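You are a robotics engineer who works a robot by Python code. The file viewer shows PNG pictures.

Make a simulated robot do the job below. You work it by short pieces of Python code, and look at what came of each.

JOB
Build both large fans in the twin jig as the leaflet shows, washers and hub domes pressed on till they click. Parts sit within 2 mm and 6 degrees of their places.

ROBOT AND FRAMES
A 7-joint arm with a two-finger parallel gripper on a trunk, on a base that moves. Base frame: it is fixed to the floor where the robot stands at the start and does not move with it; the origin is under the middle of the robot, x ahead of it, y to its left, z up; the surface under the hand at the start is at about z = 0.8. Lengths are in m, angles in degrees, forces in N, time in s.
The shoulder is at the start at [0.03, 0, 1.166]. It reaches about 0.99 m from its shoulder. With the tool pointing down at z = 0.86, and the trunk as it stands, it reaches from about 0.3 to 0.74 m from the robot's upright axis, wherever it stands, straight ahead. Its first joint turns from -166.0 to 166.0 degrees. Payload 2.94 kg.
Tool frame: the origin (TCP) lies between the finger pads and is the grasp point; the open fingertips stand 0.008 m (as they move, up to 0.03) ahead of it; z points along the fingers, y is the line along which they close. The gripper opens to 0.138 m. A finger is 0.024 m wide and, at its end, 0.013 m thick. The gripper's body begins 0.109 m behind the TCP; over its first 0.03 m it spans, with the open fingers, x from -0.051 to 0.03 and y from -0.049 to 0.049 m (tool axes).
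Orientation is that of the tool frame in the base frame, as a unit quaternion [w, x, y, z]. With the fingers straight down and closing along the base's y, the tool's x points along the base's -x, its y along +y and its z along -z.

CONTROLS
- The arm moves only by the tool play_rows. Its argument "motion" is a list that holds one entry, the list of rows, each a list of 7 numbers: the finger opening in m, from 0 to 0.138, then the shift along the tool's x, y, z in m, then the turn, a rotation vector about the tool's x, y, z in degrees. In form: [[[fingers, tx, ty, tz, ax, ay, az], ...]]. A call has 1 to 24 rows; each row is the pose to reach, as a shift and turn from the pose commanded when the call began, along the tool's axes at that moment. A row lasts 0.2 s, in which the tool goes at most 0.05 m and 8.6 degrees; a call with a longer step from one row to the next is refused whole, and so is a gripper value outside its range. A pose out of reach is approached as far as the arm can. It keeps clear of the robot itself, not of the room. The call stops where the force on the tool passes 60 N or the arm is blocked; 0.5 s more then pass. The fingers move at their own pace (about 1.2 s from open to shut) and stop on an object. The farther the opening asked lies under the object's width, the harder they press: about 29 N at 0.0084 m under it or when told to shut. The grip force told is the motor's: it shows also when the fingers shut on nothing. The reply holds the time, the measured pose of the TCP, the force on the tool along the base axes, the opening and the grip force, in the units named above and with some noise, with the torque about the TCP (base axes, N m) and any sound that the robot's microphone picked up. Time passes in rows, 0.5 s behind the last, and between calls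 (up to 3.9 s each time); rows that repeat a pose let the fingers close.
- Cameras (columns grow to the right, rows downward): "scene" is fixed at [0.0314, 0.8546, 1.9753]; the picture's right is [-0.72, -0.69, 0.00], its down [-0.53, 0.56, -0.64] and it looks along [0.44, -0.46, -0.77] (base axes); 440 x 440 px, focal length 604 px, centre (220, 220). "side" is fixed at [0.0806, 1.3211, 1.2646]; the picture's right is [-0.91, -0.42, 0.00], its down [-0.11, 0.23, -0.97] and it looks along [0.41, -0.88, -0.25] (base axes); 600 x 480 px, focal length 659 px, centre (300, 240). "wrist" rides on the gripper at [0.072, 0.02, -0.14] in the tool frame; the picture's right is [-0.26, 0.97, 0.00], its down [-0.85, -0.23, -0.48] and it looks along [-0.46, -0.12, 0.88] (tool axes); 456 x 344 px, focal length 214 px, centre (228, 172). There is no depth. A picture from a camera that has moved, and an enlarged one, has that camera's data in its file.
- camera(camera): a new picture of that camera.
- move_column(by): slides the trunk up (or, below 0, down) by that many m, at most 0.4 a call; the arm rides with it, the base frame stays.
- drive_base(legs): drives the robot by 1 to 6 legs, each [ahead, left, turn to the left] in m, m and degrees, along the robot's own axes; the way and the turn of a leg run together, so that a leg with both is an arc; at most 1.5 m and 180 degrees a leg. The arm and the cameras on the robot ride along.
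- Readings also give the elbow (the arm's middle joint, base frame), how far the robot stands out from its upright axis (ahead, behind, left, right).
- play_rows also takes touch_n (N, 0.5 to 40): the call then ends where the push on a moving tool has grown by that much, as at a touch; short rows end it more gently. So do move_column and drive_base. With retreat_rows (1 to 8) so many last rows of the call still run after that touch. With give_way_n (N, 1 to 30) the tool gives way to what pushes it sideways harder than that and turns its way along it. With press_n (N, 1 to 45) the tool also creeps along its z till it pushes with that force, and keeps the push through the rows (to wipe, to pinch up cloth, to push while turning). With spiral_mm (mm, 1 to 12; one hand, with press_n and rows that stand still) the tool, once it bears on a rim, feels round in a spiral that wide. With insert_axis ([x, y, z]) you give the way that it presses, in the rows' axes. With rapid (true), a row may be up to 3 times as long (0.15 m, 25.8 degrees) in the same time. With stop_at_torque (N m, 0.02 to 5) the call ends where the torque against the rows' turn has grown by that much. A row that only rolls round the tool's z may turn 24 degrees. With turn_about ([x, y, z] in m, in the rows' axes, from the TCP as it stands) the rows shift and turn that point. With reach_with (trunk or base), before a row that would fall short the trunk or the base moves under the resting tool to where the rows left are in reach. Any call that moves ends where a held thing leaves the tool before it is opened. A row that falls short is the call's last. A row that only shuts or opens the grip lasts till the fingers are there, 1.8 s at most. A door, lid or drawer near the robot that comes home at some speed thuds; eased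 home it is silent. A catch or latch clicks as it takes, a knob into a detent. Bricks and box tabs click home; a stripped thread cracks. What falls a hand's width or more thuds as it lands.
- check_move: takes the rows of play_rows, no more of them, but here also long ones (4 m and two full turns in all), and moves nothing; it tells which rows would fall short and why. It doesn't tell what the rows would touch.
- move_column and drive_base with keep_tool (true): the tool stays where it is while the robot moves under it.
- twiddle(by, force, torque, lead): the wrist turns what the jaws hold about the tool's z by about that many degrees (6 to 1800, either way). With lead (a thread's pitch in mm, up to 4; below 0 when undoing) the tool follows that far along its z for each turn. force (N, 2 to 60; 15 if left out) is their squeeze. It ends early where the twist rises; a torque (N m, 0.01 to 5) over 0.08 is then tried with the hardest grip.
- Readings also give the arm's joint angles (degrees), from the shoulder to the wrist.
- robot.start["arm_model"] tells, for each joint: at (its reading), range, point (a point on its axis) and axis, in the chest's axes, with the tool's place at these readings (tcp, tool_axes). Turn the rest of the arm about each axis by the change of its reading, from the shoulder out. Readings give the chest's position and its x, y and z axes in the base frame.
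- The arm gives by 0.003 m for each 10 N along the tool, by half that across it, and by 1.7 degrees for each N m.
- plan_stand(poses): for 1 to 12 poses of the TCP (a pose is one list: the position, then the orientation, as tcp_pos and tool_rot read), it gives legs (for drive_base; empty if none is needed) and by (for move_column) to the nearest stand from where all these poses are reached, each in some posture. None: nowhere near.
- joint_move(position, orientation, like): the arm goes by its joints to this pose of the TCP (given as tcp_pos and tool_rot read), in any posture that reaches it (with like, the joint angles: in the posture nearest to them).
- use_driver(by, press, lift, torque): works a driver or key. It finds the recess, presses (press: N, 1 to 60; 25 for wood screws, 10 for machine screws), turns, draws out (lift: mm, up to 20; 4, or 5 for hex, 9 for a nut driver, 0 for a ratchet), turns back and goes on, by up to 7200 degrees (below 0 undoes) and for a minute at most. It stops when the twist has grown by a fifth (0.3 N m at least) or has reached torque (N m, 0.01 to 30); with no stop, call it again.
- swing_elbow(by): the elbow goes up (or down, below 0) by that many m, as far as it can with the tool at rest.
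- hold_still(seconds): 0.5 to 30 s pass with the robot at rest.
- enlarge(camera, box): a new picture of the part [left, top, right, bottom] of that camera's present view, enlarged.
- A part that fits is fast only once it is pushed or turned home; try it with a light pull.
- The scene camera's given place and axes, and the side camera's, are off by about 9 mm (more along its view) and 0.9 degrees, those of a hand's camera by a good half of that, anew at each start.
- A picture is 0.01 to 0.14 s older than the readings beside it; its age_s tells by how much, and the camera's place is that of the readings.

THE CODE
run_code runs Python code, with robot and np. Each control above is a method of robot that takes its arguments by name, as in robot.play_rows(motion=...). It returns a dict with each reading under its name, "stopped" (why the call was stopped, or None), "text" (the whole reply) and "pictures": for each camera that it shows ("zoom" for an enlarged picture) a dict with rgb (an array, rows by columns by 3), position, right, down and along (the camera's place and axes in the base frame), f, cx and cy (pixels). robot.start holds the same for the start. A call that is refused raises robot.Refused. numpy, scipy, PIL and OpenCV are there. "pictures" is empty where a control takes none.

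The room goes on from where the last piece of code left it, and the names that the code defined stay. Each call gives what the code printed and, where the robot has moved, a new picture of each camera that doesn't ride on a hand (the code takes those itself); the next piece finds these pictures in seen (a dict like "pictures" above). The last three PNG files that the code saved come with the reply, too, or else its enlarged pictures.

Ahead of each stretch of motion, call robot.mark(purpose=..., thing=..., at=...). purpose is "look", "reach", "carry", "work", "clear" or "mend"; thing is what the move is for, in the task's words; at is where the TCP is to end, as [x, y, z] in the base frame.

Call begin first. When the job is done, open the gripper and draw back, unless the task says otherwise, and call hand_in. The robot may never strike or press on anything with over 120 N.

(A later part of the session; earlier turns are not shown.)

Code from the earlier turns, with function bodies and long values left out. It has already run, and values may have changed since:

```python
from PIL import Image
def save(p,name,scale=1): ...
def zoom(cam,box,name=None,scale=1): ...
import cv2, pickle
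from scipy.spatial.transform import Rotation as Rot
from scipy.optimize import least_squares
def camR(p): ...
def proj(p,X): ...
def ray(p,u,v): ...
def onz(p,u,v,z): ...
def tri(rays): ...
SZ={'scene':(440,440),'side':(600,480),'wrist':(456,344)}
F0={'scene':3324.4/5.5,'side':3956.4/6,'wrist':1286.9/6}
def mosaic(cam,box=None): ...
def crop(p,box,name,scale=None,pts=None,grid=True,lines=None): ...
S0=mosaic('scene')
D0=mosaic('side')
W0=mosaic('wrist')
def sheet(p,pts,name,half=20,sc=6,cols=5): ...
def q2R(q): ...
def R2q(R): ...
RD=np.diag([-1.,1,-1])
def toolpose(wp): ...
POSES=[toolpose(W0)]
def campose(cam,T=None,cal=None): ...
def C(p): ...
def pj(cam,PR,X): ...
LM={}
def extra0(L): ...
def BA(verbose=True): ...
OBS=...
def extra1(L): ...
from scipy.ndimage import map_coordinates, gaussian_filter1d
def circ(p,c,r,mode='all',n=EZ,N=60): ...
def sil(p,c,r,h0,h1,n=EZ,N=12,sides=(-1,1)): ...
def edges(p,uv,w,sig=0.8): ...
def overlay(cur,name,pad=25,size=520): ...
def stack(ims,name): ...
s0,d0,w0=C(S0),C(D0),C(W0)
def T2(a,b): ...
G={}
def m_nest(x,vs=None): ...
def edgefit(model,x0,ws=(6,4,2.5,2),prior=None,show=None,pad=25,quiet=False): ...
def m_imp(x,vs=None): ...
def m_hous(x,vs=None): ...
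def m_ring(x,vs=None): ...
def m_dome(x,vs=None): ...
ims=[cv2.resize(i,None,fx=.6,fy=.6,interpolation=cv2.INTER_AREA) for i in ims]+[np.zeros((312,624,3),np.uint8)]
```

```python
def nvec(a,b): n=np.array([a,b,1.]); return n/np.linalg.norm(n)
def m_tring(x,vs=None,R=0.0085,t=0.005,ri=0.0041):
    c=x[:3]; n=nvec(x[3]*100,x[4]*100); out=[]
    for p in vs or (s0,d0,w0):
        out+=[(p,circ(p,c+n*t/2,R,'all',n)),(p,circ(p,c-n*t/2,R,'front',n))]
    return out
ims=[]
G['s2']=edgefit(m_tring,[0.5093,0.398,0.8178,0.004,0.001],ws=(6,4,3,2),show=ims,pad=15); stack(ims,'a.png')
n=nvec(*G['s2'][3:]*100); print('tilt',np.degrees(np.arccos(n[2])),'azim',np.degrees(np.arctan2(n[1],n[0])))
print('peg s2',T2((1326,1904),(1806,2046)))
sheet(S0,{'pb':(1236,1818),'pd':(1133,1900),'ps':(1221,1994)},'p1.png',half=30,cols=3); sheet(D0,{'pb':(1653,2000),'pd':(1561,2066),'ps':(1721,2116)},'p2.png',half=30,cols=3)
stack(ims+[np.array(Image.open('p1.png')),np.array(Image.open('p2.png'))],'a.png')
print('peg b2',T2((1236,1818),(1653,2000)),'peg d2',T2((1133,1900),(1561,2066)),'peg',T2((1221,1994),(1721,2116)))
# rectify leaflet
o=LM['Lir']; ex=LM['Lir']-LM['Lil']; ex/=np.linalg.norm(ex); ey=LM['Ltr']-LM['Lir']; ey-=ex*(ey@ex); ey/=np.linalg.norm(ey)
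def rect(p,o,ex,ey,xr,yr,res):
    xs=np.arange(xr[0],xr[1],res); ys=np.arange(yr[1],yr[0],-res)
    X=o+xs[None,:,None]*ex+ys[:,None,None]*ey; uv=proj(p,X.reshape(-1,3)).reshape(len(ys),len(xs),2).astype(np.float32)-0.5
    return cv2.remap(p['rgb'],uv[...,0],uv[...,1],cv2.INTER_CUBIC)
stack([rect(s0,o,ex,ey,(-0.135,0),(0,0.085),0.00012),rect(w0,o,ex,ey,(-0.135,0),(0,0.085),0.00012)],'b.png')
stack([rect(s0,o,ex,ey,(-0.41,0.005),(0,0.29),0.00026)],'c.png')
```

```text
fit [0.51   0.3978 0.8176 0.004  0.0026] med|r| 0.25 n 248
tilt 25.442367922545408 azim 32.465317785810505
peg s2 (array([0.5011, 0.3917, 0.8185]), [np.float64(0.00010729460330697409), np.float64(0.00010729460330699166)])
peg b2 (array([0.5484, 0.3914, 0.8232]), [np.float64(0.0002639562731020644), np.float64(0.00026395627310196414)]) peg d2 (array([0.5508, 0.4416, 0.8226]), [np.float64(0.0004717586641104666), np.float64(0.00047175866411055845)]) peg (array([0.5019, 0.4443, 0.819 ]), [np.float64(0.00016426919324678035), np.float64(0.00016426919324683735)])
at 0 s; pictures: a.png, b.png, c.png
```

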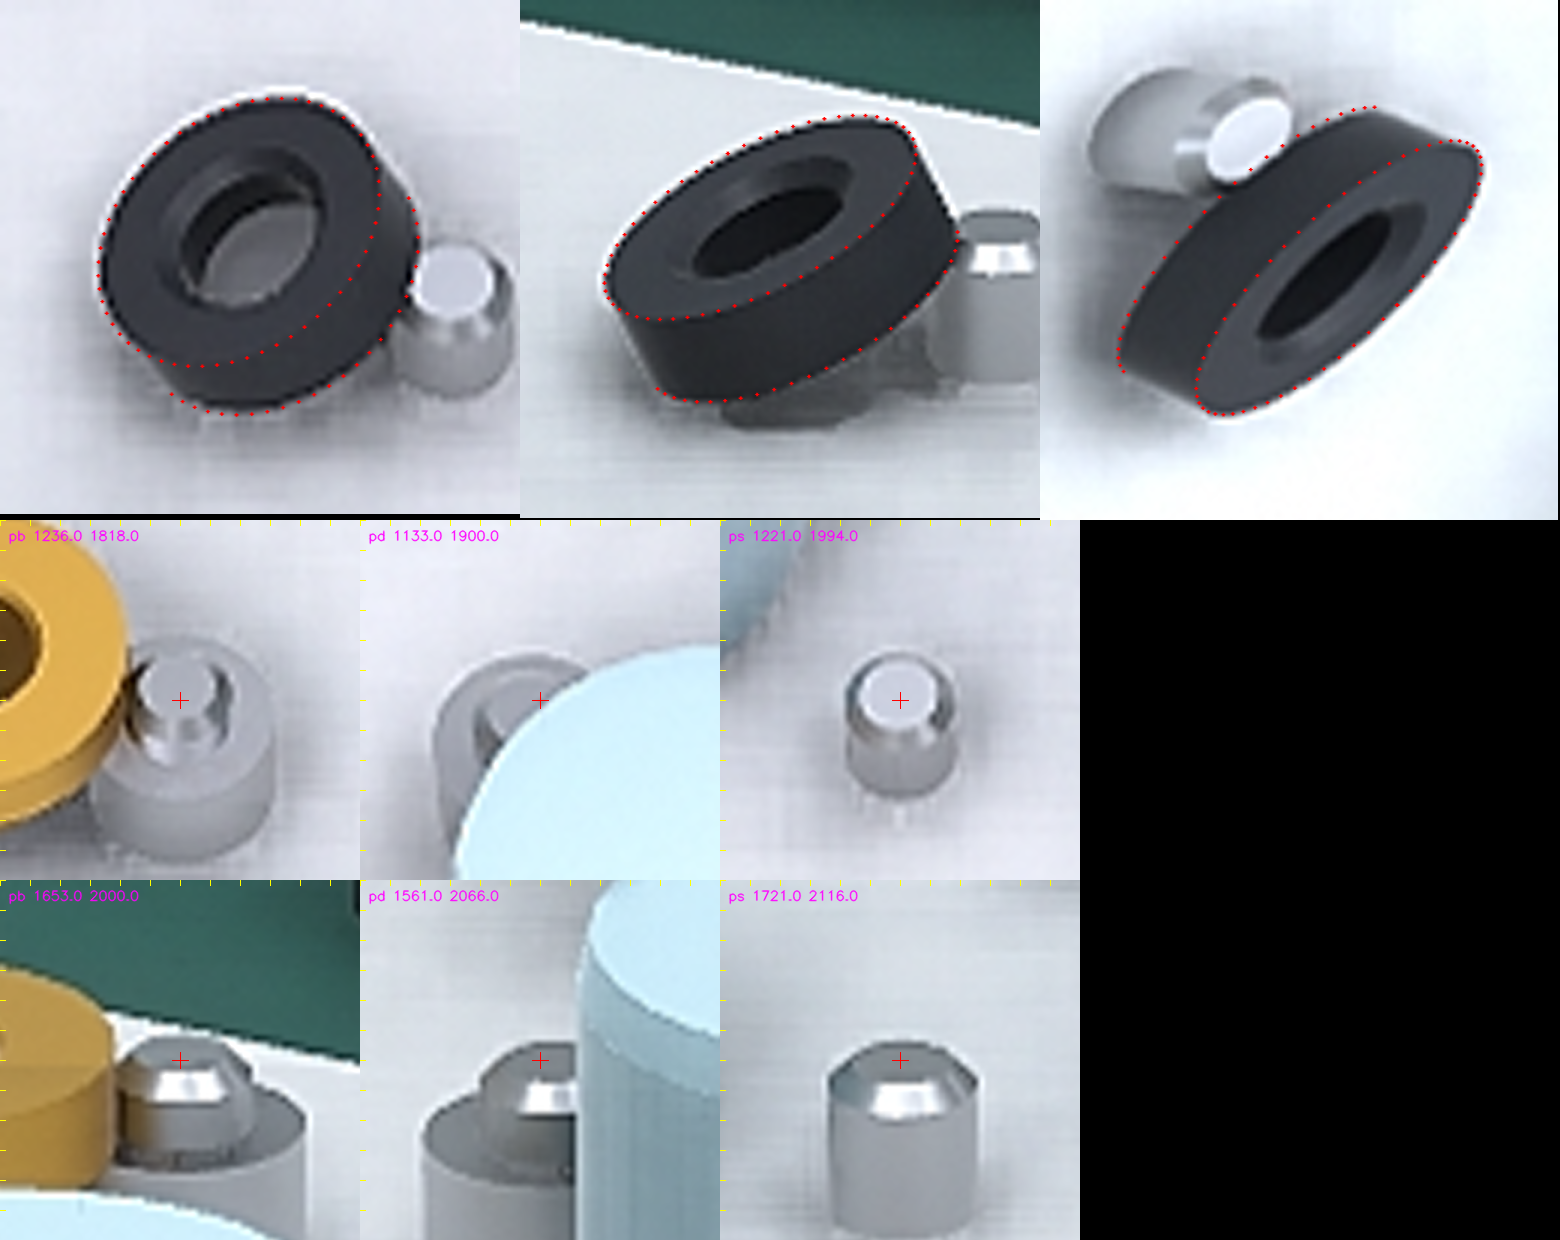

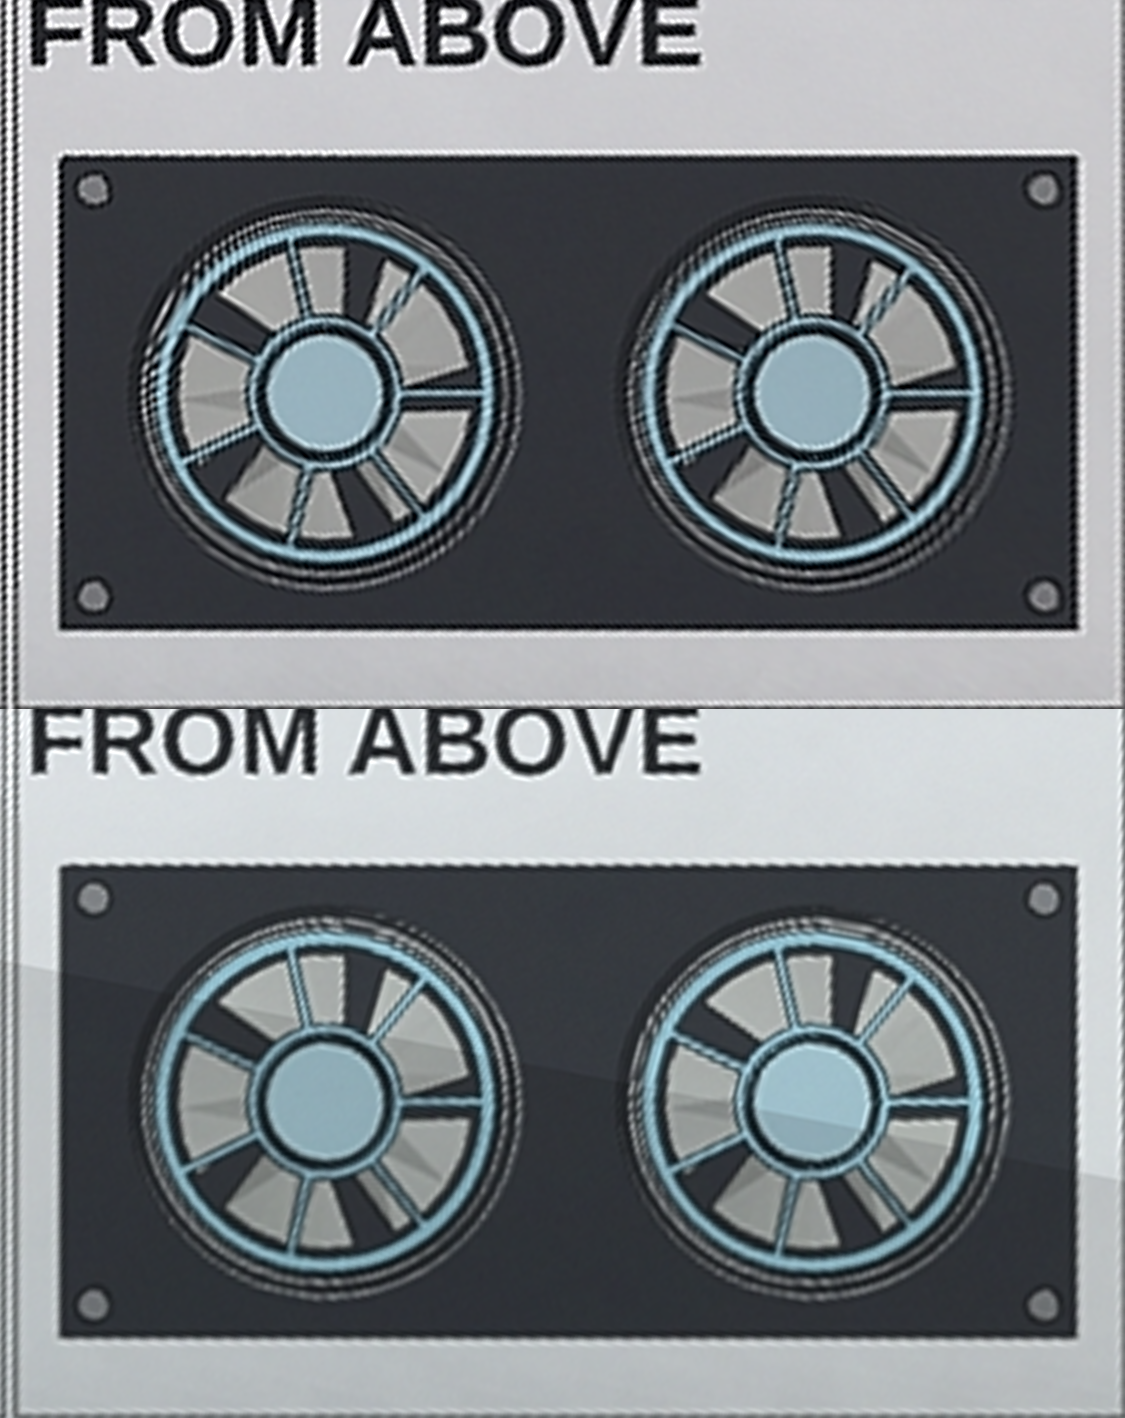

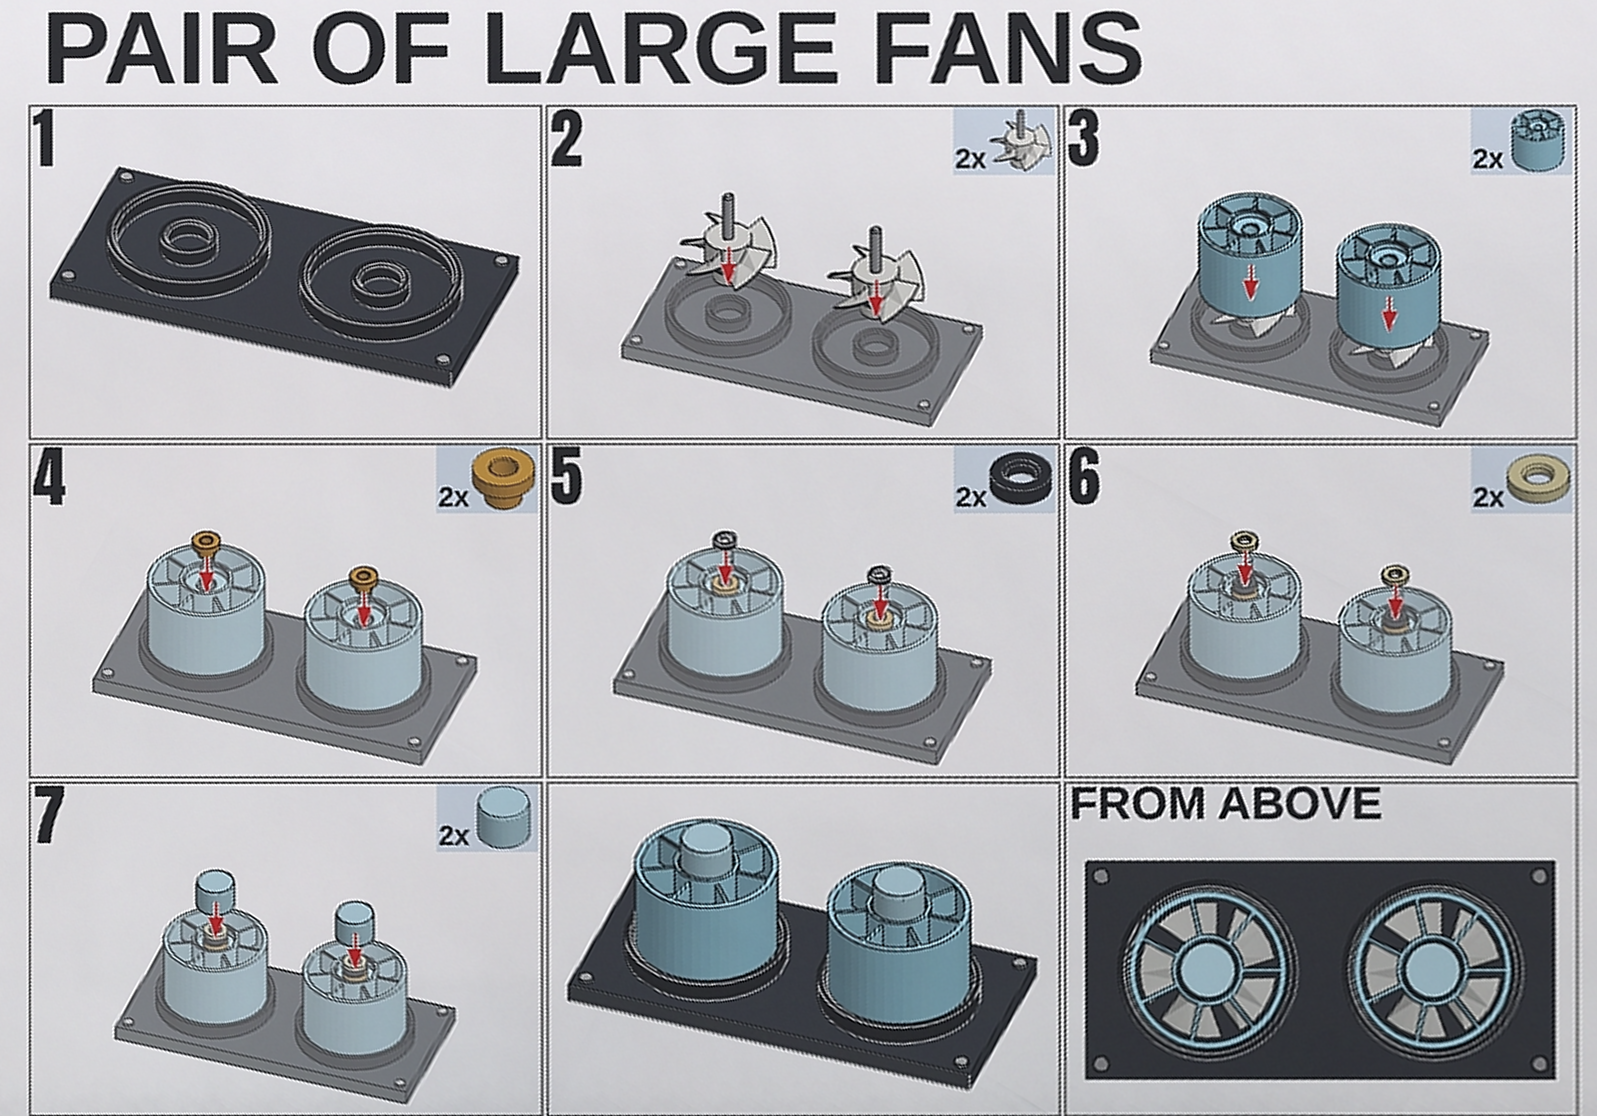

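```python
EX=np.array([1.,0,0]);EY=np.array([0,1.,0])
def top(p,c,z,h=0.05,res=0.0002): return rect(p,np.array([c[0],c[1],z]),-EY,EX,(-h,h),(-h,h),res)
def vane_angle(p,c,z):
    th=np.arange(0,360,0.25); v=0
    for r in np.linspace(0.023,0.036,10):
        uv=proj(p,np.stack([c[0]+r*np.cos(np.radians(th)),c[1]+r*np.sin(np.radians(th)),0*th+z],1))-0.5
        v=v+map_coordinates(p['rgb'][:,:,1].astype(float),[uv[:,1],uv[:,0]],order=1)
    a=np.arange(0,360/7,0.1); sc=[np.interp((x+np.arange(7)*360/7)%360,th,gaussian_filter1d(v,5,mode='wrap')).sum() for x in a]
    return a[np.argmax(sc)]
for k in ['hL','hR']:
    a=vane_angle(s0,G[k],0.8635); print(k,a,'turn needed',(-89.8-a+180/7)%(360/7)-180/7)
stack([np.hstack([top(s0,G['iL'],0.838),top(s0,G['iR'],0.838),top(s0,G['hL'],0.8638)]),np.hstack([top(s0,G['iL'],0.818),top(s0,G['iR'],0.818),top(s0,G['hR'],0.8638)])],'a.png')
stack([np.hstack([crop(s0,[450,1675,675,1900],None,3),crop(d0,[580,1890,895,2205],None,675/315)])],'b.png')
def RY(yaw): return Rot.from_euler('z',yaw,degrees=True).as_matrix()@RD
def P7(p,yaw=0): return [float(v) for v in p]+R2q(RY(yaw))
for poses in ([P7([0.6567,-0.3937,0.885]),P7([0.6567,-0.3937,0.95])],[P7([0.7336,0.5591,0.885]),P7([0.516,0.138,0.88]),P7([0.658,0.093,0.86]),P7([0.692,0.262,0.86])]):
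    print(robot.plan_stand(poses=poses)['text'])
```

```text
hL 49.1 turn needed 15.385714285714293
hR 19.3 turn needed -6.242857142857126
legs: [[0.15, -0.15, 0.0]]
by: 0.0
legs: [[0.225, 0.225, 0.0]]
by: 0.0
at 0 s; pictures: scene, side, a.png, b.png
```

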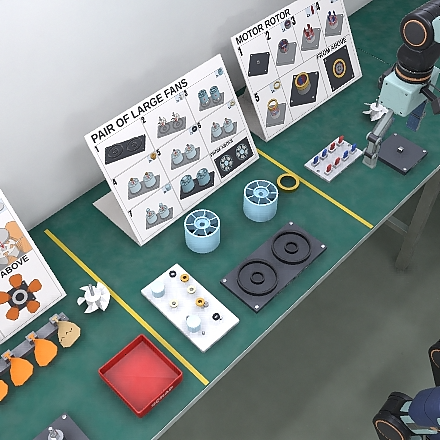

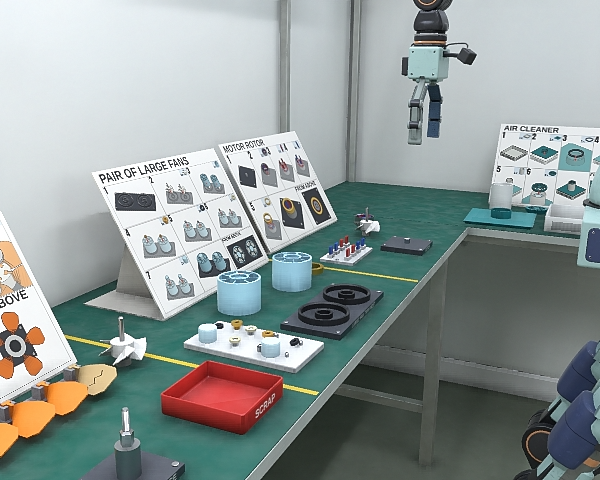

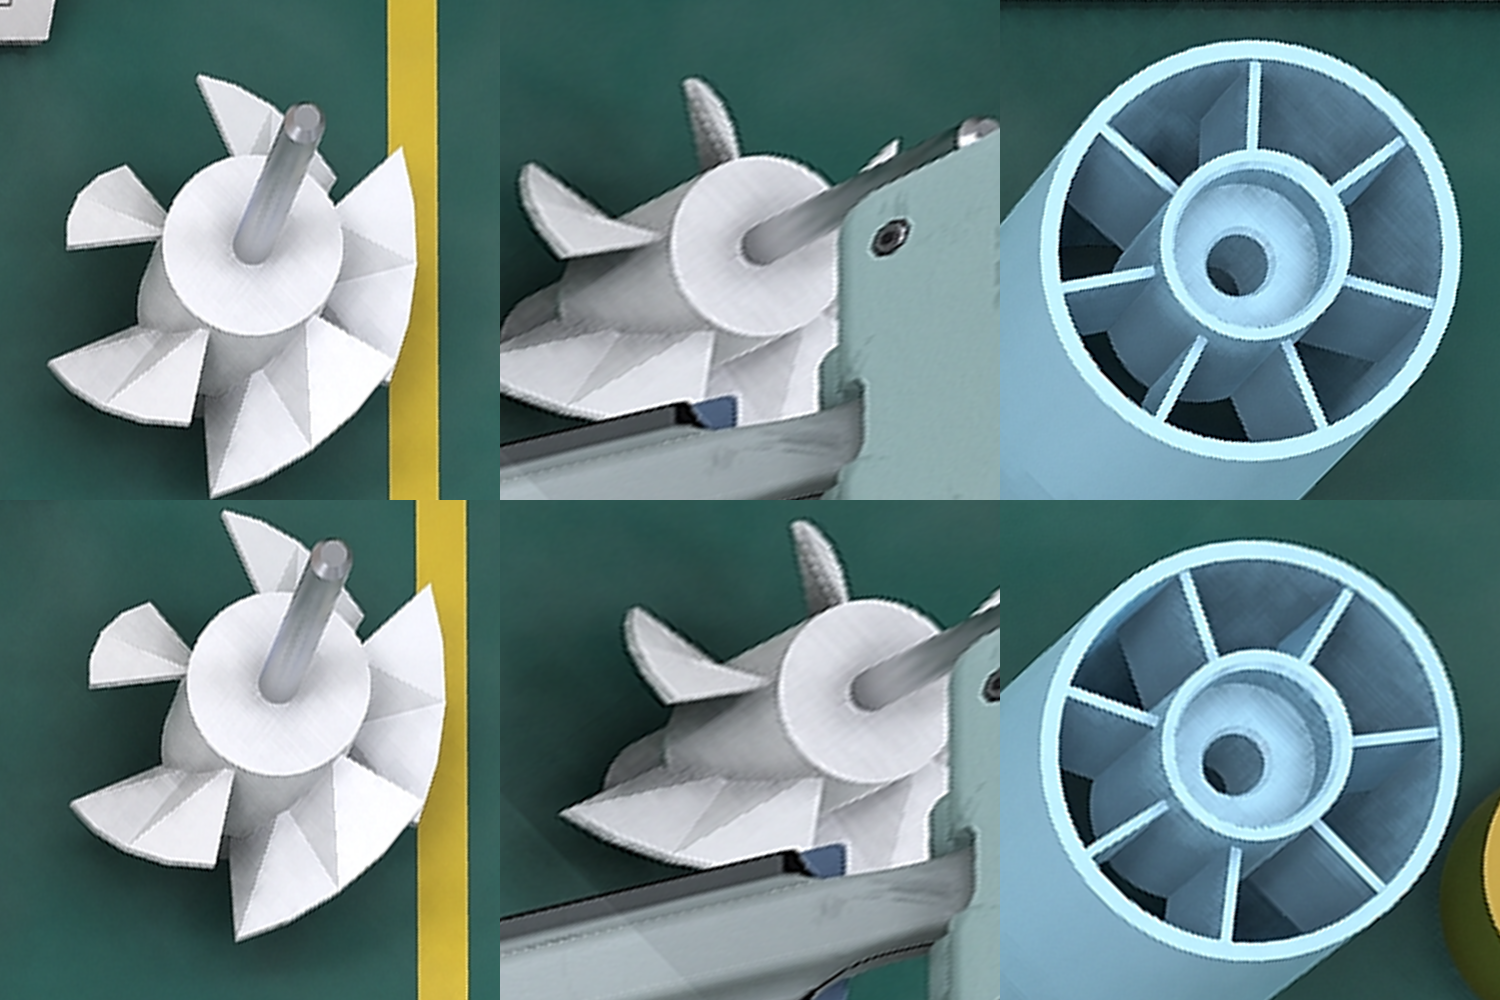

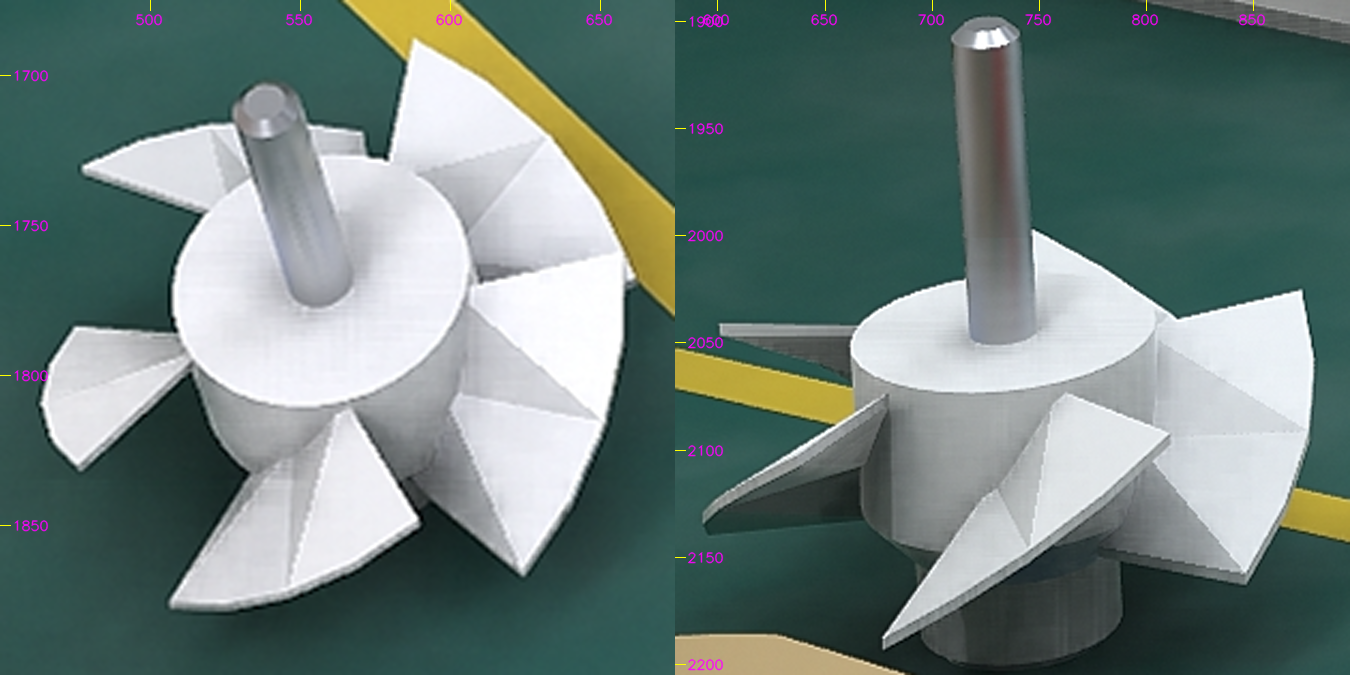

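```python
def ony(p,u,v,y):
    o,d=ray(p,u,v); return o+d*(y-o[1])/d[1]
print('knee centre',tri([ray(s0,2332,2565),ray(d0,3250,2670)]))
for y in (0.15,0.05,-0.1): print('knee front',ony(d0,3130,2650,y),'chest',ony(d0,3465,1590,y))
print('edge',onz(s0,1254+14,2296+8,0.8),'leg foot',tri([ray(s0,2410,1620),ray(d0,2580,2795)]))
from scipy.spatial.transform import Slerp
class St: pass
ST=St(); ST.p=POSES[0][0].copy(); ST.R=POSES[0][1].copy(); ST.w=0.138
def wpose():
    return toolpose(robot.camera(camera='wrist')['pictures']['wrist'])
def yawtilt(R):
    return np.degrees(np.arctan2(-R[0,1],R[1,1])), np.degrees(-R[:2,2])
def rounded(pts,rad):
    pts=[np.array(p,float) for p in pts]; out=[pts[0]]
    rad=[rad]*len(pts) if np.isscalar(rad) else [0]+list(rad)+[0]
    for i in range(1,len(pts)-1):
        a,b,c=pts[i-1:i+2]; la,lc=np.linalg.norm(a-b),np.linalg.norm(c-b)
        ra,rc=(rad[i],rad[i]) if np.isscalar(rad[i]) else rad[i]
        ra=min(ra,la*(1 if i==1 else .5)); rc=min(rc,lc*(1 if i==len(pts)-2 else .5))
        A=b+(a-b)/max(la,1e-9)*ra; B=b+(c-b)/max(lc,1e-9)*rc
        for t in np.linspace(0,1,25): out.append((1-t)**2*A+2*t*(1-t)*b+t*t*B)
    out.append(pts[-1]); return np.array(out)
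def sstep(x): x=np.clip(x,0,1); return x*x*(3-2*x)
def plan(pts,R1=None,w1=None,rad=0.05,vmax=0.04,acc=0.012,rwin=(0.1,0.85),wwin=(0.15,0.6),vend=0.003):
    P=rounded([ST.p]+list(pts),rad); s=np.r_[0,np.cumsum(np.linalg.norm(np.diff(P,axis=0),axis=1))]; L=max(s[-1],1e-6)
    R1=ST.R if R1 is None else R1; w1=ST.w if w1 is None else w1
    sl=Slerp([0,1],Rot.from_matrix([ST.R,R1]))
    g=np.linspace(0,L,600); v=np.minimum(vmax,np.minimum(np.sqrt(vend**2+2*acc*g),np.sqrt(vend**2+2*0.6*acc*(L-g))))
    ang=np.degrees((Rot.from_matrix(ST.R.T@R1)).magnitude())*sstep((g/L-rwin[0])/(rwin[1]-rwin[0]))
    v=np.minimum(v,7.5/np.maximum(np.gradient(ang,g),1e-6))
    tt=np.r_[0,np.cumsum(np.diff(g)/((v[1:]+v[:-1])/2))]; n=max(1,int(np.ceil(tt[-1])))
    ss=np.interp(np.arange(1,n+1)/n*tt[-1],tt,g); out=[]; wl=ST.w
    for x in ss:
        w=ST.w+(w1-ST.w)*np.clip((x/L-wwin[0])/(wwin[1]-wwin[0]),0,1)
        if abs(w-wl)>=0.005 or w==w1: wl=w1 if abs(w-w1)<0.005 else w
        out.append((np.array([np.interp(x,s,P[:,k]) for k in range(3)]),sl(sstep((x/L-rwin[0])/(rwin[1]-rwin[0]))).as_matrix(),wl))
    return out
def torows(seq):
    return [[float(w)]+[float(v) for v in ST.R.T@(p-ST.p)]+[float(v) for v in Rot.from_matrix(ST.R.T@R).as_rotvec(degrees=True)] for p,R,w in seq]
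LOG=[]
def report(r,full=False):
    T=wpose(); LOG.append((r.get('tcp_pos'),r.get('tool_rot'),T,ST.p.copy(),ST.R.copy()))
    std={'t','tcp_pos','tool_rot','wrist_force','wrist_torque','width','grasp_force','joint angles','elbow','trunk travel left (down, up)','robot x, y, heading','stands out','chest position','chest axes'}
    if full: print(r['text'])
    else:
        print({k:r.get(k) for k in ['t','stopped','tcp_pos','wrist_force','wrist_torque','width','grasp_force']})
        for l in r['text'].split('\n'):
            if l.split(':')[0] not in std: print('  >',l)
    print('  cmd',ST.p,'cam-cmd mm',((T[0]-ST.p)*1e3).round(2),'yaw,tilt',np.round(yawtilt(T[1])[0],2),yawtilt(T[1])[1].round(2))
    return T
def run(seq,full=False,**kw):
    for i in range(0,len(seq),24):
        part=seq[i:i+24]; r=robot.play_rows(motion=[torows(part)],**kw)
        ST.p,ST.R,ST.w=part[-1][0].copy(),part[-1][1].copy(),part[-1][2]
        if r['stopped']: break
    ST.T=report(r,full); ST.r=r
    return r
def grip(w,n=1): return run([(ST.p,ST.R,w)]*n)
```

```text
knee centre (array([0.1136, 0.2612, 0.6541]), [np.float64(0.0037446647054199746), np.float64(0.0037446647054199316)])
knee front [0.1557 0.15   0.5877] chest [0.0986 0.15   0.9402]
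knee front [0.1616 0.05   0.5299] chest [0.0997 0.05   0.9125]
knee front [ 0.1705 -0.1     0.4431] chest [ 0.1013 -0.1     0.8711]
edge [0.4126 0.5088 0.8   ] leg foot (array([ 0.4725, -0.5839,  0.0011]), [np.float64(0.0018517869157435923), np.float64(0.001851786915743549)])
at 0 s; pictures: none, as the robot has not moved
```

```python
robot.mark(purpose='reach',thing='right fan impeller',at=[0.657,-0.394,0.882])
r=robot.drive_base(legs=[[0.11,0,0]])
ST.T=report(r,True)
def handbox(p,T,m=25):
    uv=proj(p,np.array([T[0]+T[1]@LM[k] for k in ['H1','H2','H3','H4']]))/6
    return [*(uv.min(0)-m),*(uv.max(0)+m)]
def handuv(p,T): return {k:proj(p,T[0]+T[1]@LM[k])[0] for k in ['H1','H2','H3','H4']}
d=C(mosaic('side',handbox(d0,ST.T,10))); s=C(mosaic('scene',handbox(s0,ST.T,10)))
sheet(d,handuv(d,ST.T),'p1.png',cols=4);sheet(s,handuv(s,ST.T),'p2.png',cols=4)
stack([np.array(Image.open('p1.png')),np.array(Image.open('p2.png'))],'a.png')
```

```text
t: 1.4
tcp_pos: [0.5224, -0.0149, 1.1228]
tool_rot: [0.0, 0.001, 1.0, 0.0]
wrist_force: [0.4, 0.0, -0.7]
wrist_torque: [-0.01, 0.02, 0.02]
width: 0.1381
grasp_force: 0.1
joint angles: [-13.8, 3.8, -16.7, 113.3, 1.2, 63.1, -3.4]
elbow: [0.1961, 0.0054, 1.524]
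trunk travel left (down, up): [-0.387, 0.067]
robot x, y, heading: [0.1041, 0.0011, -0.1]
stands out: [0.466, 0.283, 0.283, 0.283]
chest position: [0.1076, -0.0005, 1.1674]
chest axes: [[1.0, -0.0015, -0.0002], [0.0015, 1.0, 0.0], [0.0002, 0.0, 1.0]]
  cmd [ 0.4143 -0.0138  1.1232] cam-cmd mm [108.15  -1.49  -0.87] yaw,tilt -0.1 [-0.05  0.04]
at 1 s; pictures: scene, side, p1.png, p2.png, a.png
```

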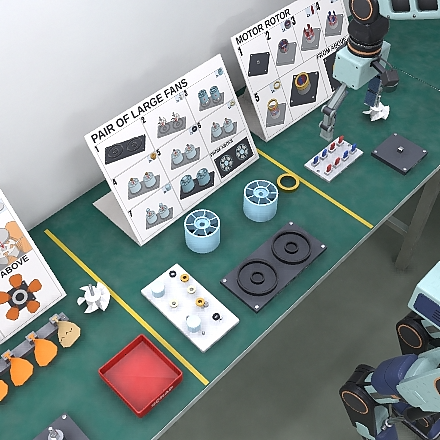

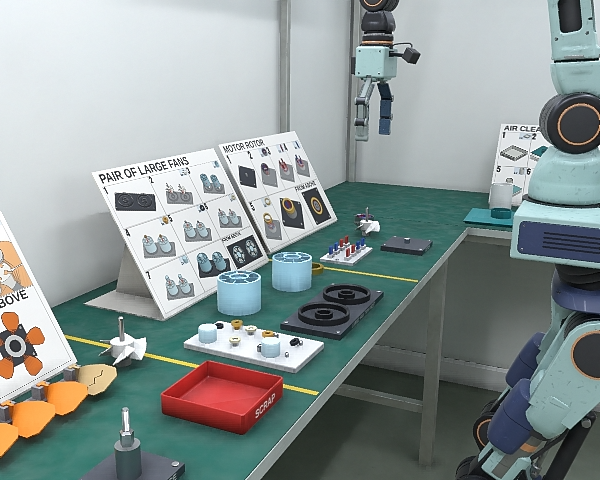

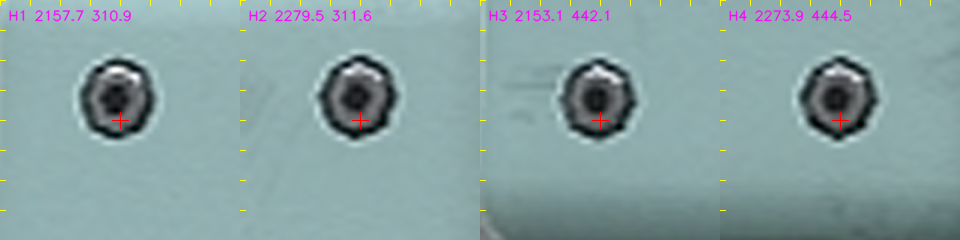

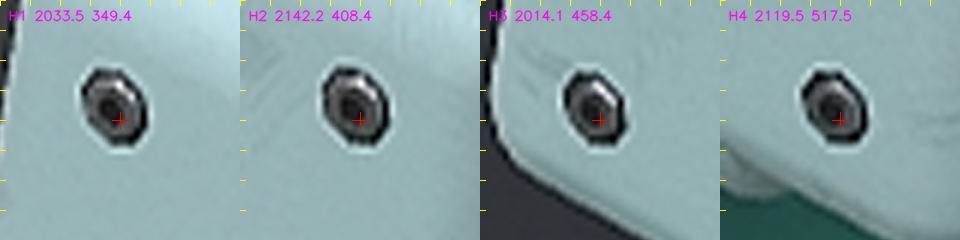

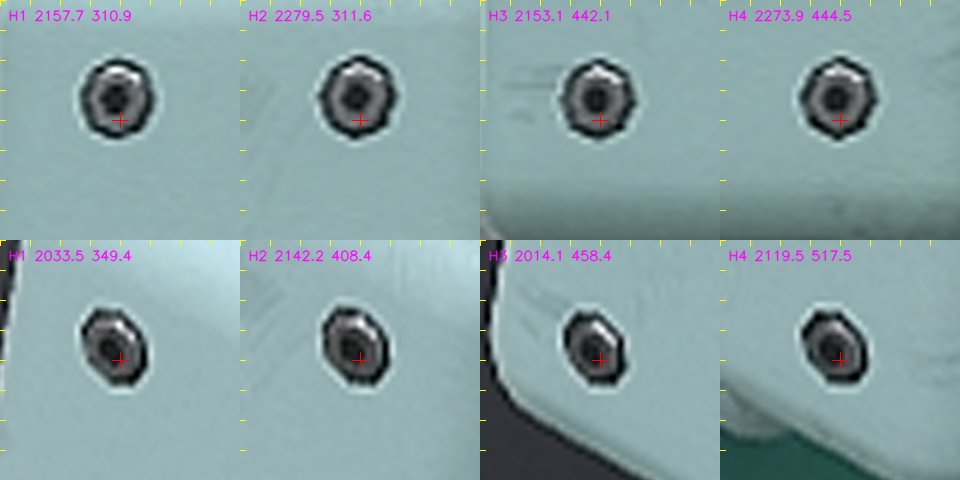

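```python
from scipy.ndimage import binary_fill_holes,label as cclabel
PSIG=(5e-4,np.radians(0.08))
def screw(p,uv,h=18):
    u,v=int(round(uv[0])),int(round(uv[1])); H,W=p['rgb'].shape[:2]
    if u<h or v<h or u>W-h or v>H-h: return None
    g=cv2.resize(p['rgb'][v-h:v+h,u-h:u+h,1].astype(np.float32),None,fx=6,fy=6,interpolation=cv2.INTER_CUBIC)
    bg=np.median(g); m=binary_fill_holes(cv2.morphologyEx((g<0.66*bg).astype(np.uint8),cv2.MORPH_CLOSE,np.ones((9,9),np.uint8))); l,n=cclabel(m); best=None
    for i in range(1,n+1):
        mm=(l==i).astype(np.uint8)
        if mm[0].any() or mm[-1].any() or mm[:,0].any() or mm[:,-1].any(): continue
        hull=cv2.convexHull(cv2.findNonZero(mm)); M=cv2.moments(hull); a=M['m00']/36
        if 25<a<420 and (best is None or a>best[2]): best=(u-h+(M['m10']/M['m00']+.5)/6,v-h+(M['m01']/M['m00']+.5)/6,a)
    return best
def views():
    global s0,d0,w0
    s0,d0,w0=C(S0),C(D0),C(W0)
def sense(T=None,add=True,show=None):
    T=ST.T if T is None else T; ob=[]; ims=[]
    for p0 in (s0,d0):
        v=p0['position']-(T[0]+T[1]@LM['H1']); 
        if (T[1][:,1]@v)/np.linalg.norm(v)<0.25: continue
        b=handbox(p0,T,5); W,H=SZ[p0['cam']]
        if b[2]<10 or b[3]<10 or b[0]>W-10 or b[1]>H-10: continue
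        p=C(mosaic(p0['cam'],b))
        for k,uv in handuv(p,T).items():
            c=screw(p,uv)
            if c: ob.append((p,k,c[0],c[1]))
    def mk(x): return T[0]+x[:3],Rot.from_rotvec(x[3:]).as_matrix()@T[1]
    R2=Rot.from_matrix(q2R(ST.r['tool_rot'])@T[1].T).as_rotvec()
    def res(x):
        P,R=mk(x); r=[]
        for p,k,u,v in ob: r+=list((proj(p,P+R@LM[k])[0]-(u,v))/0.3)
        return np.r_[r,x[:3]/1e-3,(x[3:]-R2/2)/np.radians(0.06)]
    s=least_squares(res,np.zeros(6),x_scale=1e-3,loss='soft_l1'); Tm=mk(s.x)
    if add:
        POSES.append(((T[0]+np.array(ST.r['tcp_pos']))/2,Rot.from_rotvec(R2/2).as_matrix()@T[1])); 
        for p,k,u,v in ob: OBS.append((p['cam'],len(POSES)-1,k,u,v,0.3))
    print('  hand seen',len(ob),Tm[0],'minus cmd mm',((Tm[0]-ST.p)*1e3).round(2),'yaw',round(yawtilt(Tm[1])[0],2),yawtilt(Tm[1])[1].round(2),'maxres',np.abs(s.fun[:2*len(ob)]).max().round(1) if ob else None)
    ST.Tm=Tm; return Tm
ST.r=r
# redo start screws with the same detector
for i,o in enumerate(OBS):
    if o[2] in('H1','H2','H3','H4') and o[1]==0:
        c=screw(S0 if o[0]=='scene' else D0,o[3:5]); OBS[i]=(o[0],0,o[2],c[0],c[1],0.3)
Tm=sense()
ST.p=Tm[0].copy(); ST.R=RY(-0.08)
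seq=plan([[0.6567,-0.3937,1.0],[0.6567,-0.3937,0.918]],RY(-28),0.04,rad=[(0.25,0.07)],wwin=(0.05,0.7))
print(len(seq),robot.check_move(motion=[torows(seq)])['text'])
run(seq,True); sense()
```

```text
hand seen 8 [ 0.5224 -0.0146  1.1235] minus cmd mm [108.02  -0.81   0.24] yaw -0.1 [-0.01  0.02] maxres 0.7
16 every row is in reach
t: 5.0
tcp_pos: [0.657, -0.3951, 0.9188]
tool_rot: [-0.001, 0.243, 0.97, -0.002]
wrist_force: [0.0, 0.1, -0.2]
wrist_torque: [0.02, -0.05, -0.01]
width: 0.0399
grasp_force: 0.0
joint angles: [26.6, 60.6, -22.0, 59.0, 21.1, 64.0, -19.4]
elbow: [0.4255, -0.1571, 1.3161]
joints allow a turn about the tool's z of: [210.0, -180.0]
trunk travel left (down, up): [-0.387, 0.067]
robot x, y, heading: [0.1046, 0.0012, -0.1]
stands out: [0.601, 0.283, 0.283, 0.449]
chest position: [0.1079, -0.0004, 1.1674]
chest axes: [[1.0, -0.0015, 0.0001], [0.0015, 1.0, 0.0], [-0.0001, 0.0, 1.0]]
  cmd [ 0.6567 -0.3937  0.918 ] cam-cmd mm [-0.17 -0.29 -0.31] yaw,tilt -28.14 [0.15 0.15]
  hand seen 8 [ 0.6563 -0.3942  0.9178] minus cmd mm [-0.4  -0.45 -0.19] yaw -28.14 [0.17 0.16] maxres 0.7
at 5 s; pictures: scene, side, 190_zoom.png, 194_zoom.png, 195_zoom.png
```

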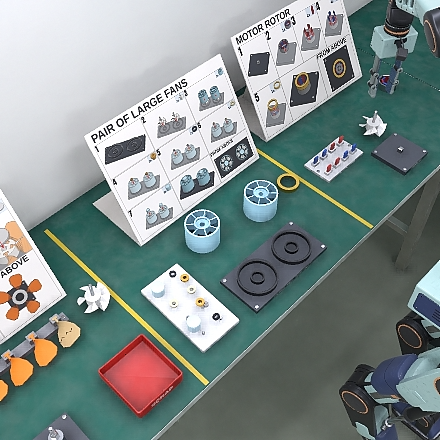

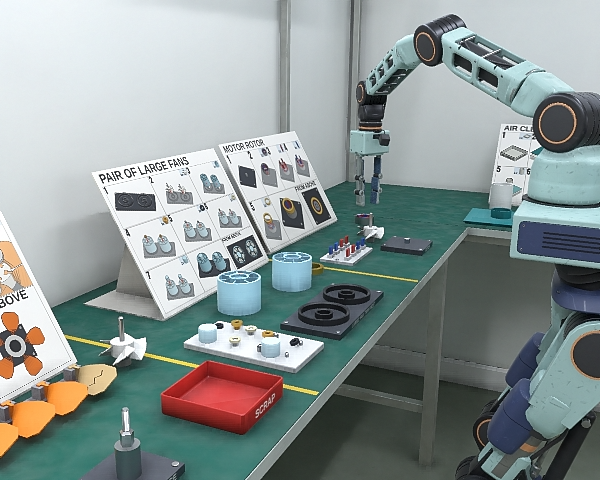

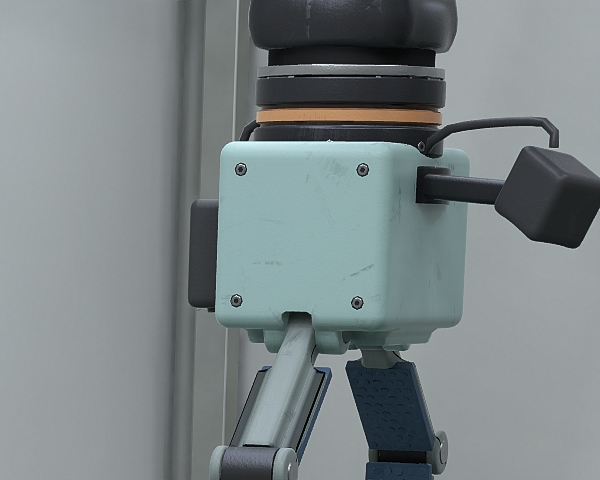

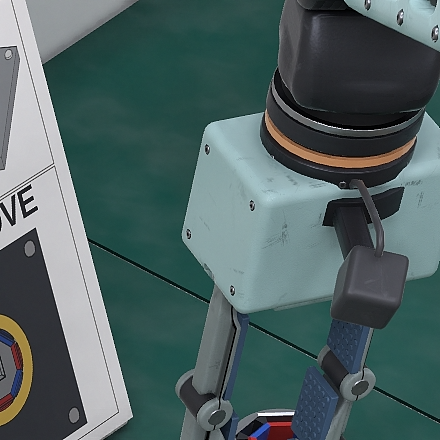

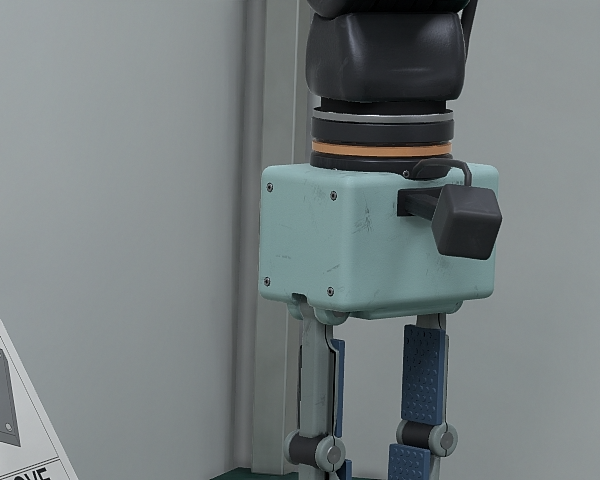

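```python
def wrist(box=None,T=None):
    p=mosaic('wrist',box); p['T']=ST.Tm if T is None else T; q=C(p); q['ws']=2.0; return q
def around(cam,X,m=0,T=None):
    p0=C({'cam':cam,'T':ST.Tm if T is None else T,'f':F0[cam]*6,'cx':SZ[cam][0]*3,'cy':SZ[cam][1]*3})
    uv=proj(p0,X)/6; b=[*(uv.min(0)-m),*(uv.max(0)+m)]
    return wrist(b,T) if cam=='wrist' else C(mosaic(cam,b))
def cropat(p,X,h,size=600,pts=None):
    c=proj(p,X).mean(0); im=crop(p,[c[0]-h,c[1]-h,c[0]+h,c[1]+h],None,size/(2*h),None if pts is None else proj(p,pts)); o=np.zeros((size,size,3),np.uint8); im=im[:size,:size]; o[:im.shape[0],:im.shape[1]]=im; return o
w1=wrist()
X=np.array([0.6567,-0.3937,0.88]); s=around('scene',X); d=around('side',X)
crop(w1,[0,0,2736,2064],'a.png',0.45,np.vstack([proj(w1,x) for p,x in m_imp(G['iR'],[w1])]))
pts={k:proj(w1,LM[k])[0] for k in LM if k[0] in 'JRM'}; pts={k:v for k,v in pts.items() if 0<v[0]<2736 and 0<v[1]<2064}; sheet(w1,pts,'b.png',half=40,sc=4,cols=4)
stack([np.hstack([cropat(s,X,150,750),cropat(d,X,150,750)])],'c.png')
```

```text
at 5 s; pictures: a.png, b.png, c.png
```

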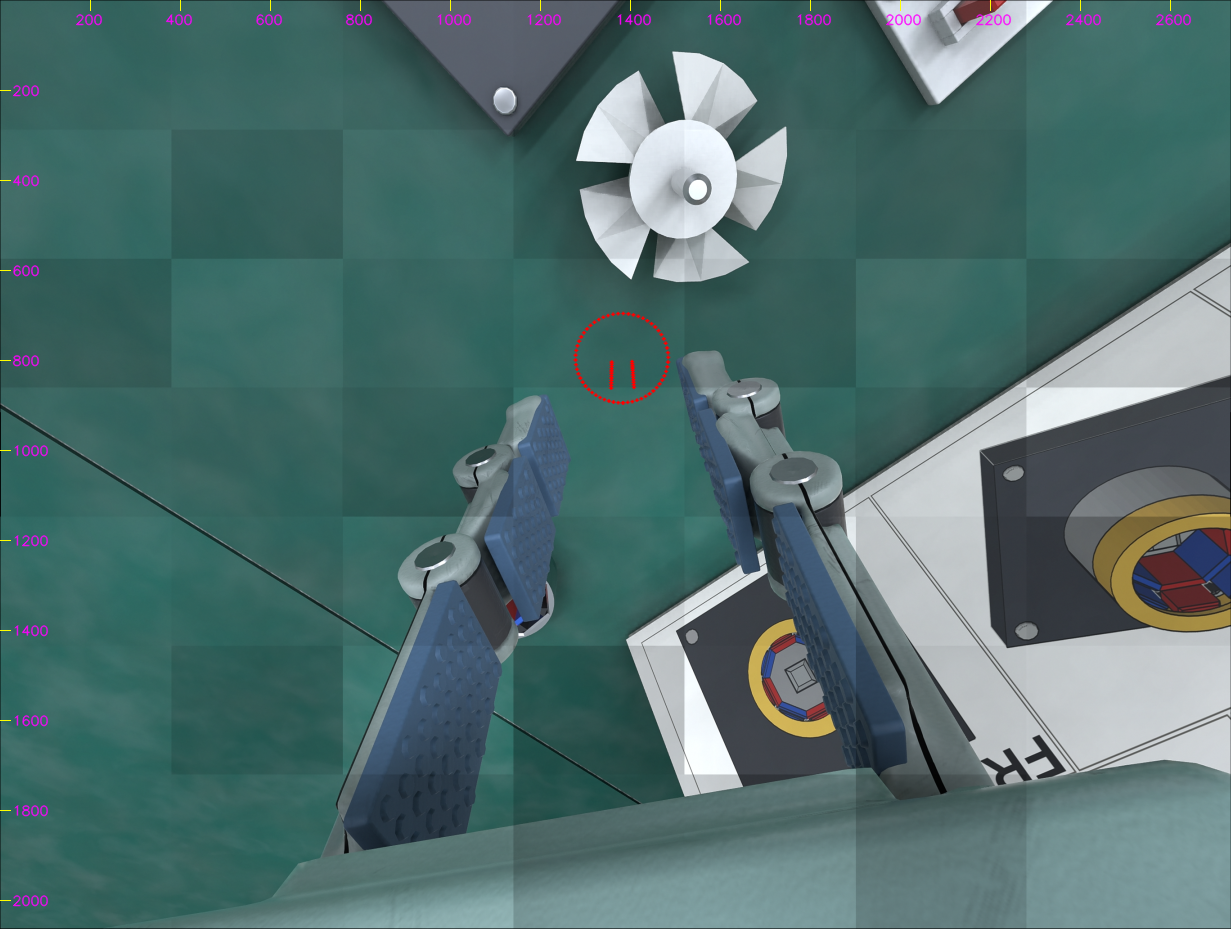

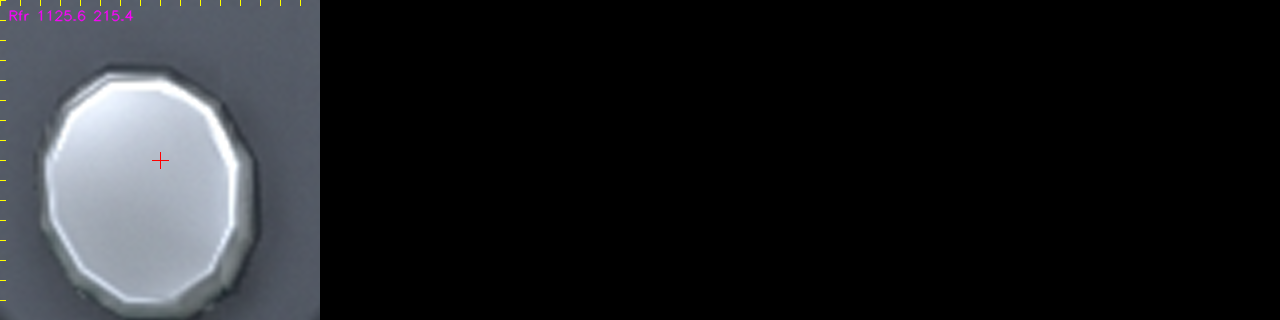

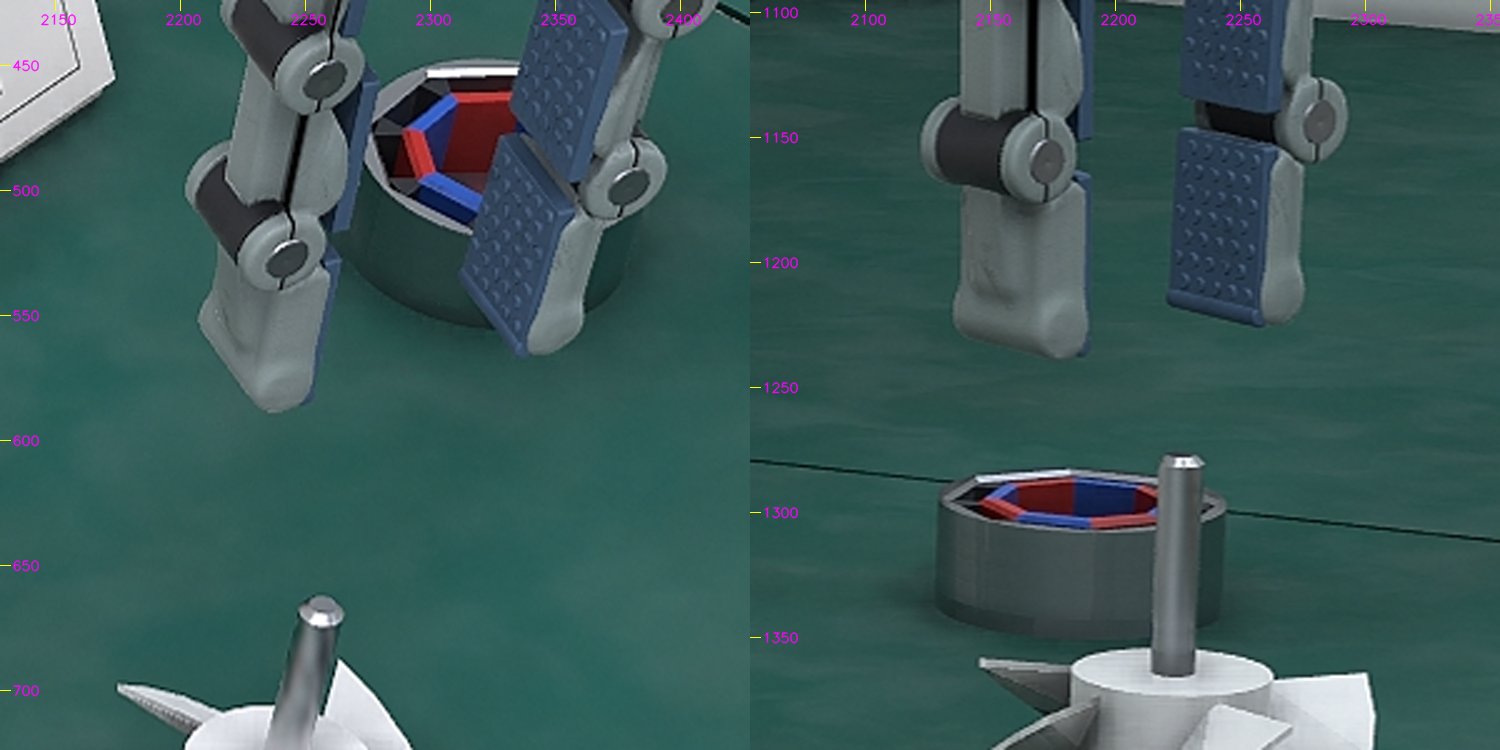

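```python
Xi=onz(w1,1550,421,0.879); print(Xi)
S1=mosaic('scene'); s=C(S1); d=around('side',Xi-[0,0,0.04])
ims=[]
def m_imp2(x,vs):
    cx,cy,zh=x; out=[]
    for p in vs:
        if p['cam']!='wrist': out+=[(p,X) for X in sil(p,[cx,cy,zh],0.004,0.003,0.035)]
        out+=[(p,circ(p,[cx,cy,zh],0.018,'all'))]
    return out
a=edgefit(lambda x:m_imp2(x,[s,d]),[*Xi[:2],0.8398],ws=(8,6,4,2),show=ims,pad=50)
b=edgefit(lambda x:m_imp2([*x,a[2]],[w1]),a[:2],ws=(8,6,4,2),show=ims,pad=150)
stack([np.hstack(ims)],'a.png')
print('shift',a[:2]-G['iR'][:2],'wrist-fixed',(b-a[:2])*1e3)
A=cv2.resize(S0['rgb'],None,fx=1/3,fy=1/3,interpolation=cv2.INTER_AREA).astype(int);B=cv2.resize(S1['rgb'],None,fx=1/3,fy=1/3,interpolation=cv2.INTER_AREA).astype(int)
Image.fromarray(np.clip(np.abs(A-B)*2,0,255).astype('uint8')).save('b.png')
sheet(w1,{'tip':(1550,421),'dp':(1654,862),'dm':(1066,1014),'pp':(1764,1044),'pm':(965,1233)},'p1.png',half=60,sc=2,cols=5)
stack([np.array(Image.open('p1.png')),np.hstack([top(w1,b,0.838),top(s,a,0.838)])],'c.png')
```

```text
[ 0.6259 -0.3358  0.879 ]
fit [ 0.6258 -0.3346  0.8398] med|r| 0.13 n 156
fit [ 0.6259 -0.3359] med|r| 0.12 n 60
shift [-0.0309  0.0592] wrist-fixed [ 0.0773 -1.3069]
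at 5 s; pictures: b.png, p1.png, c.png
```

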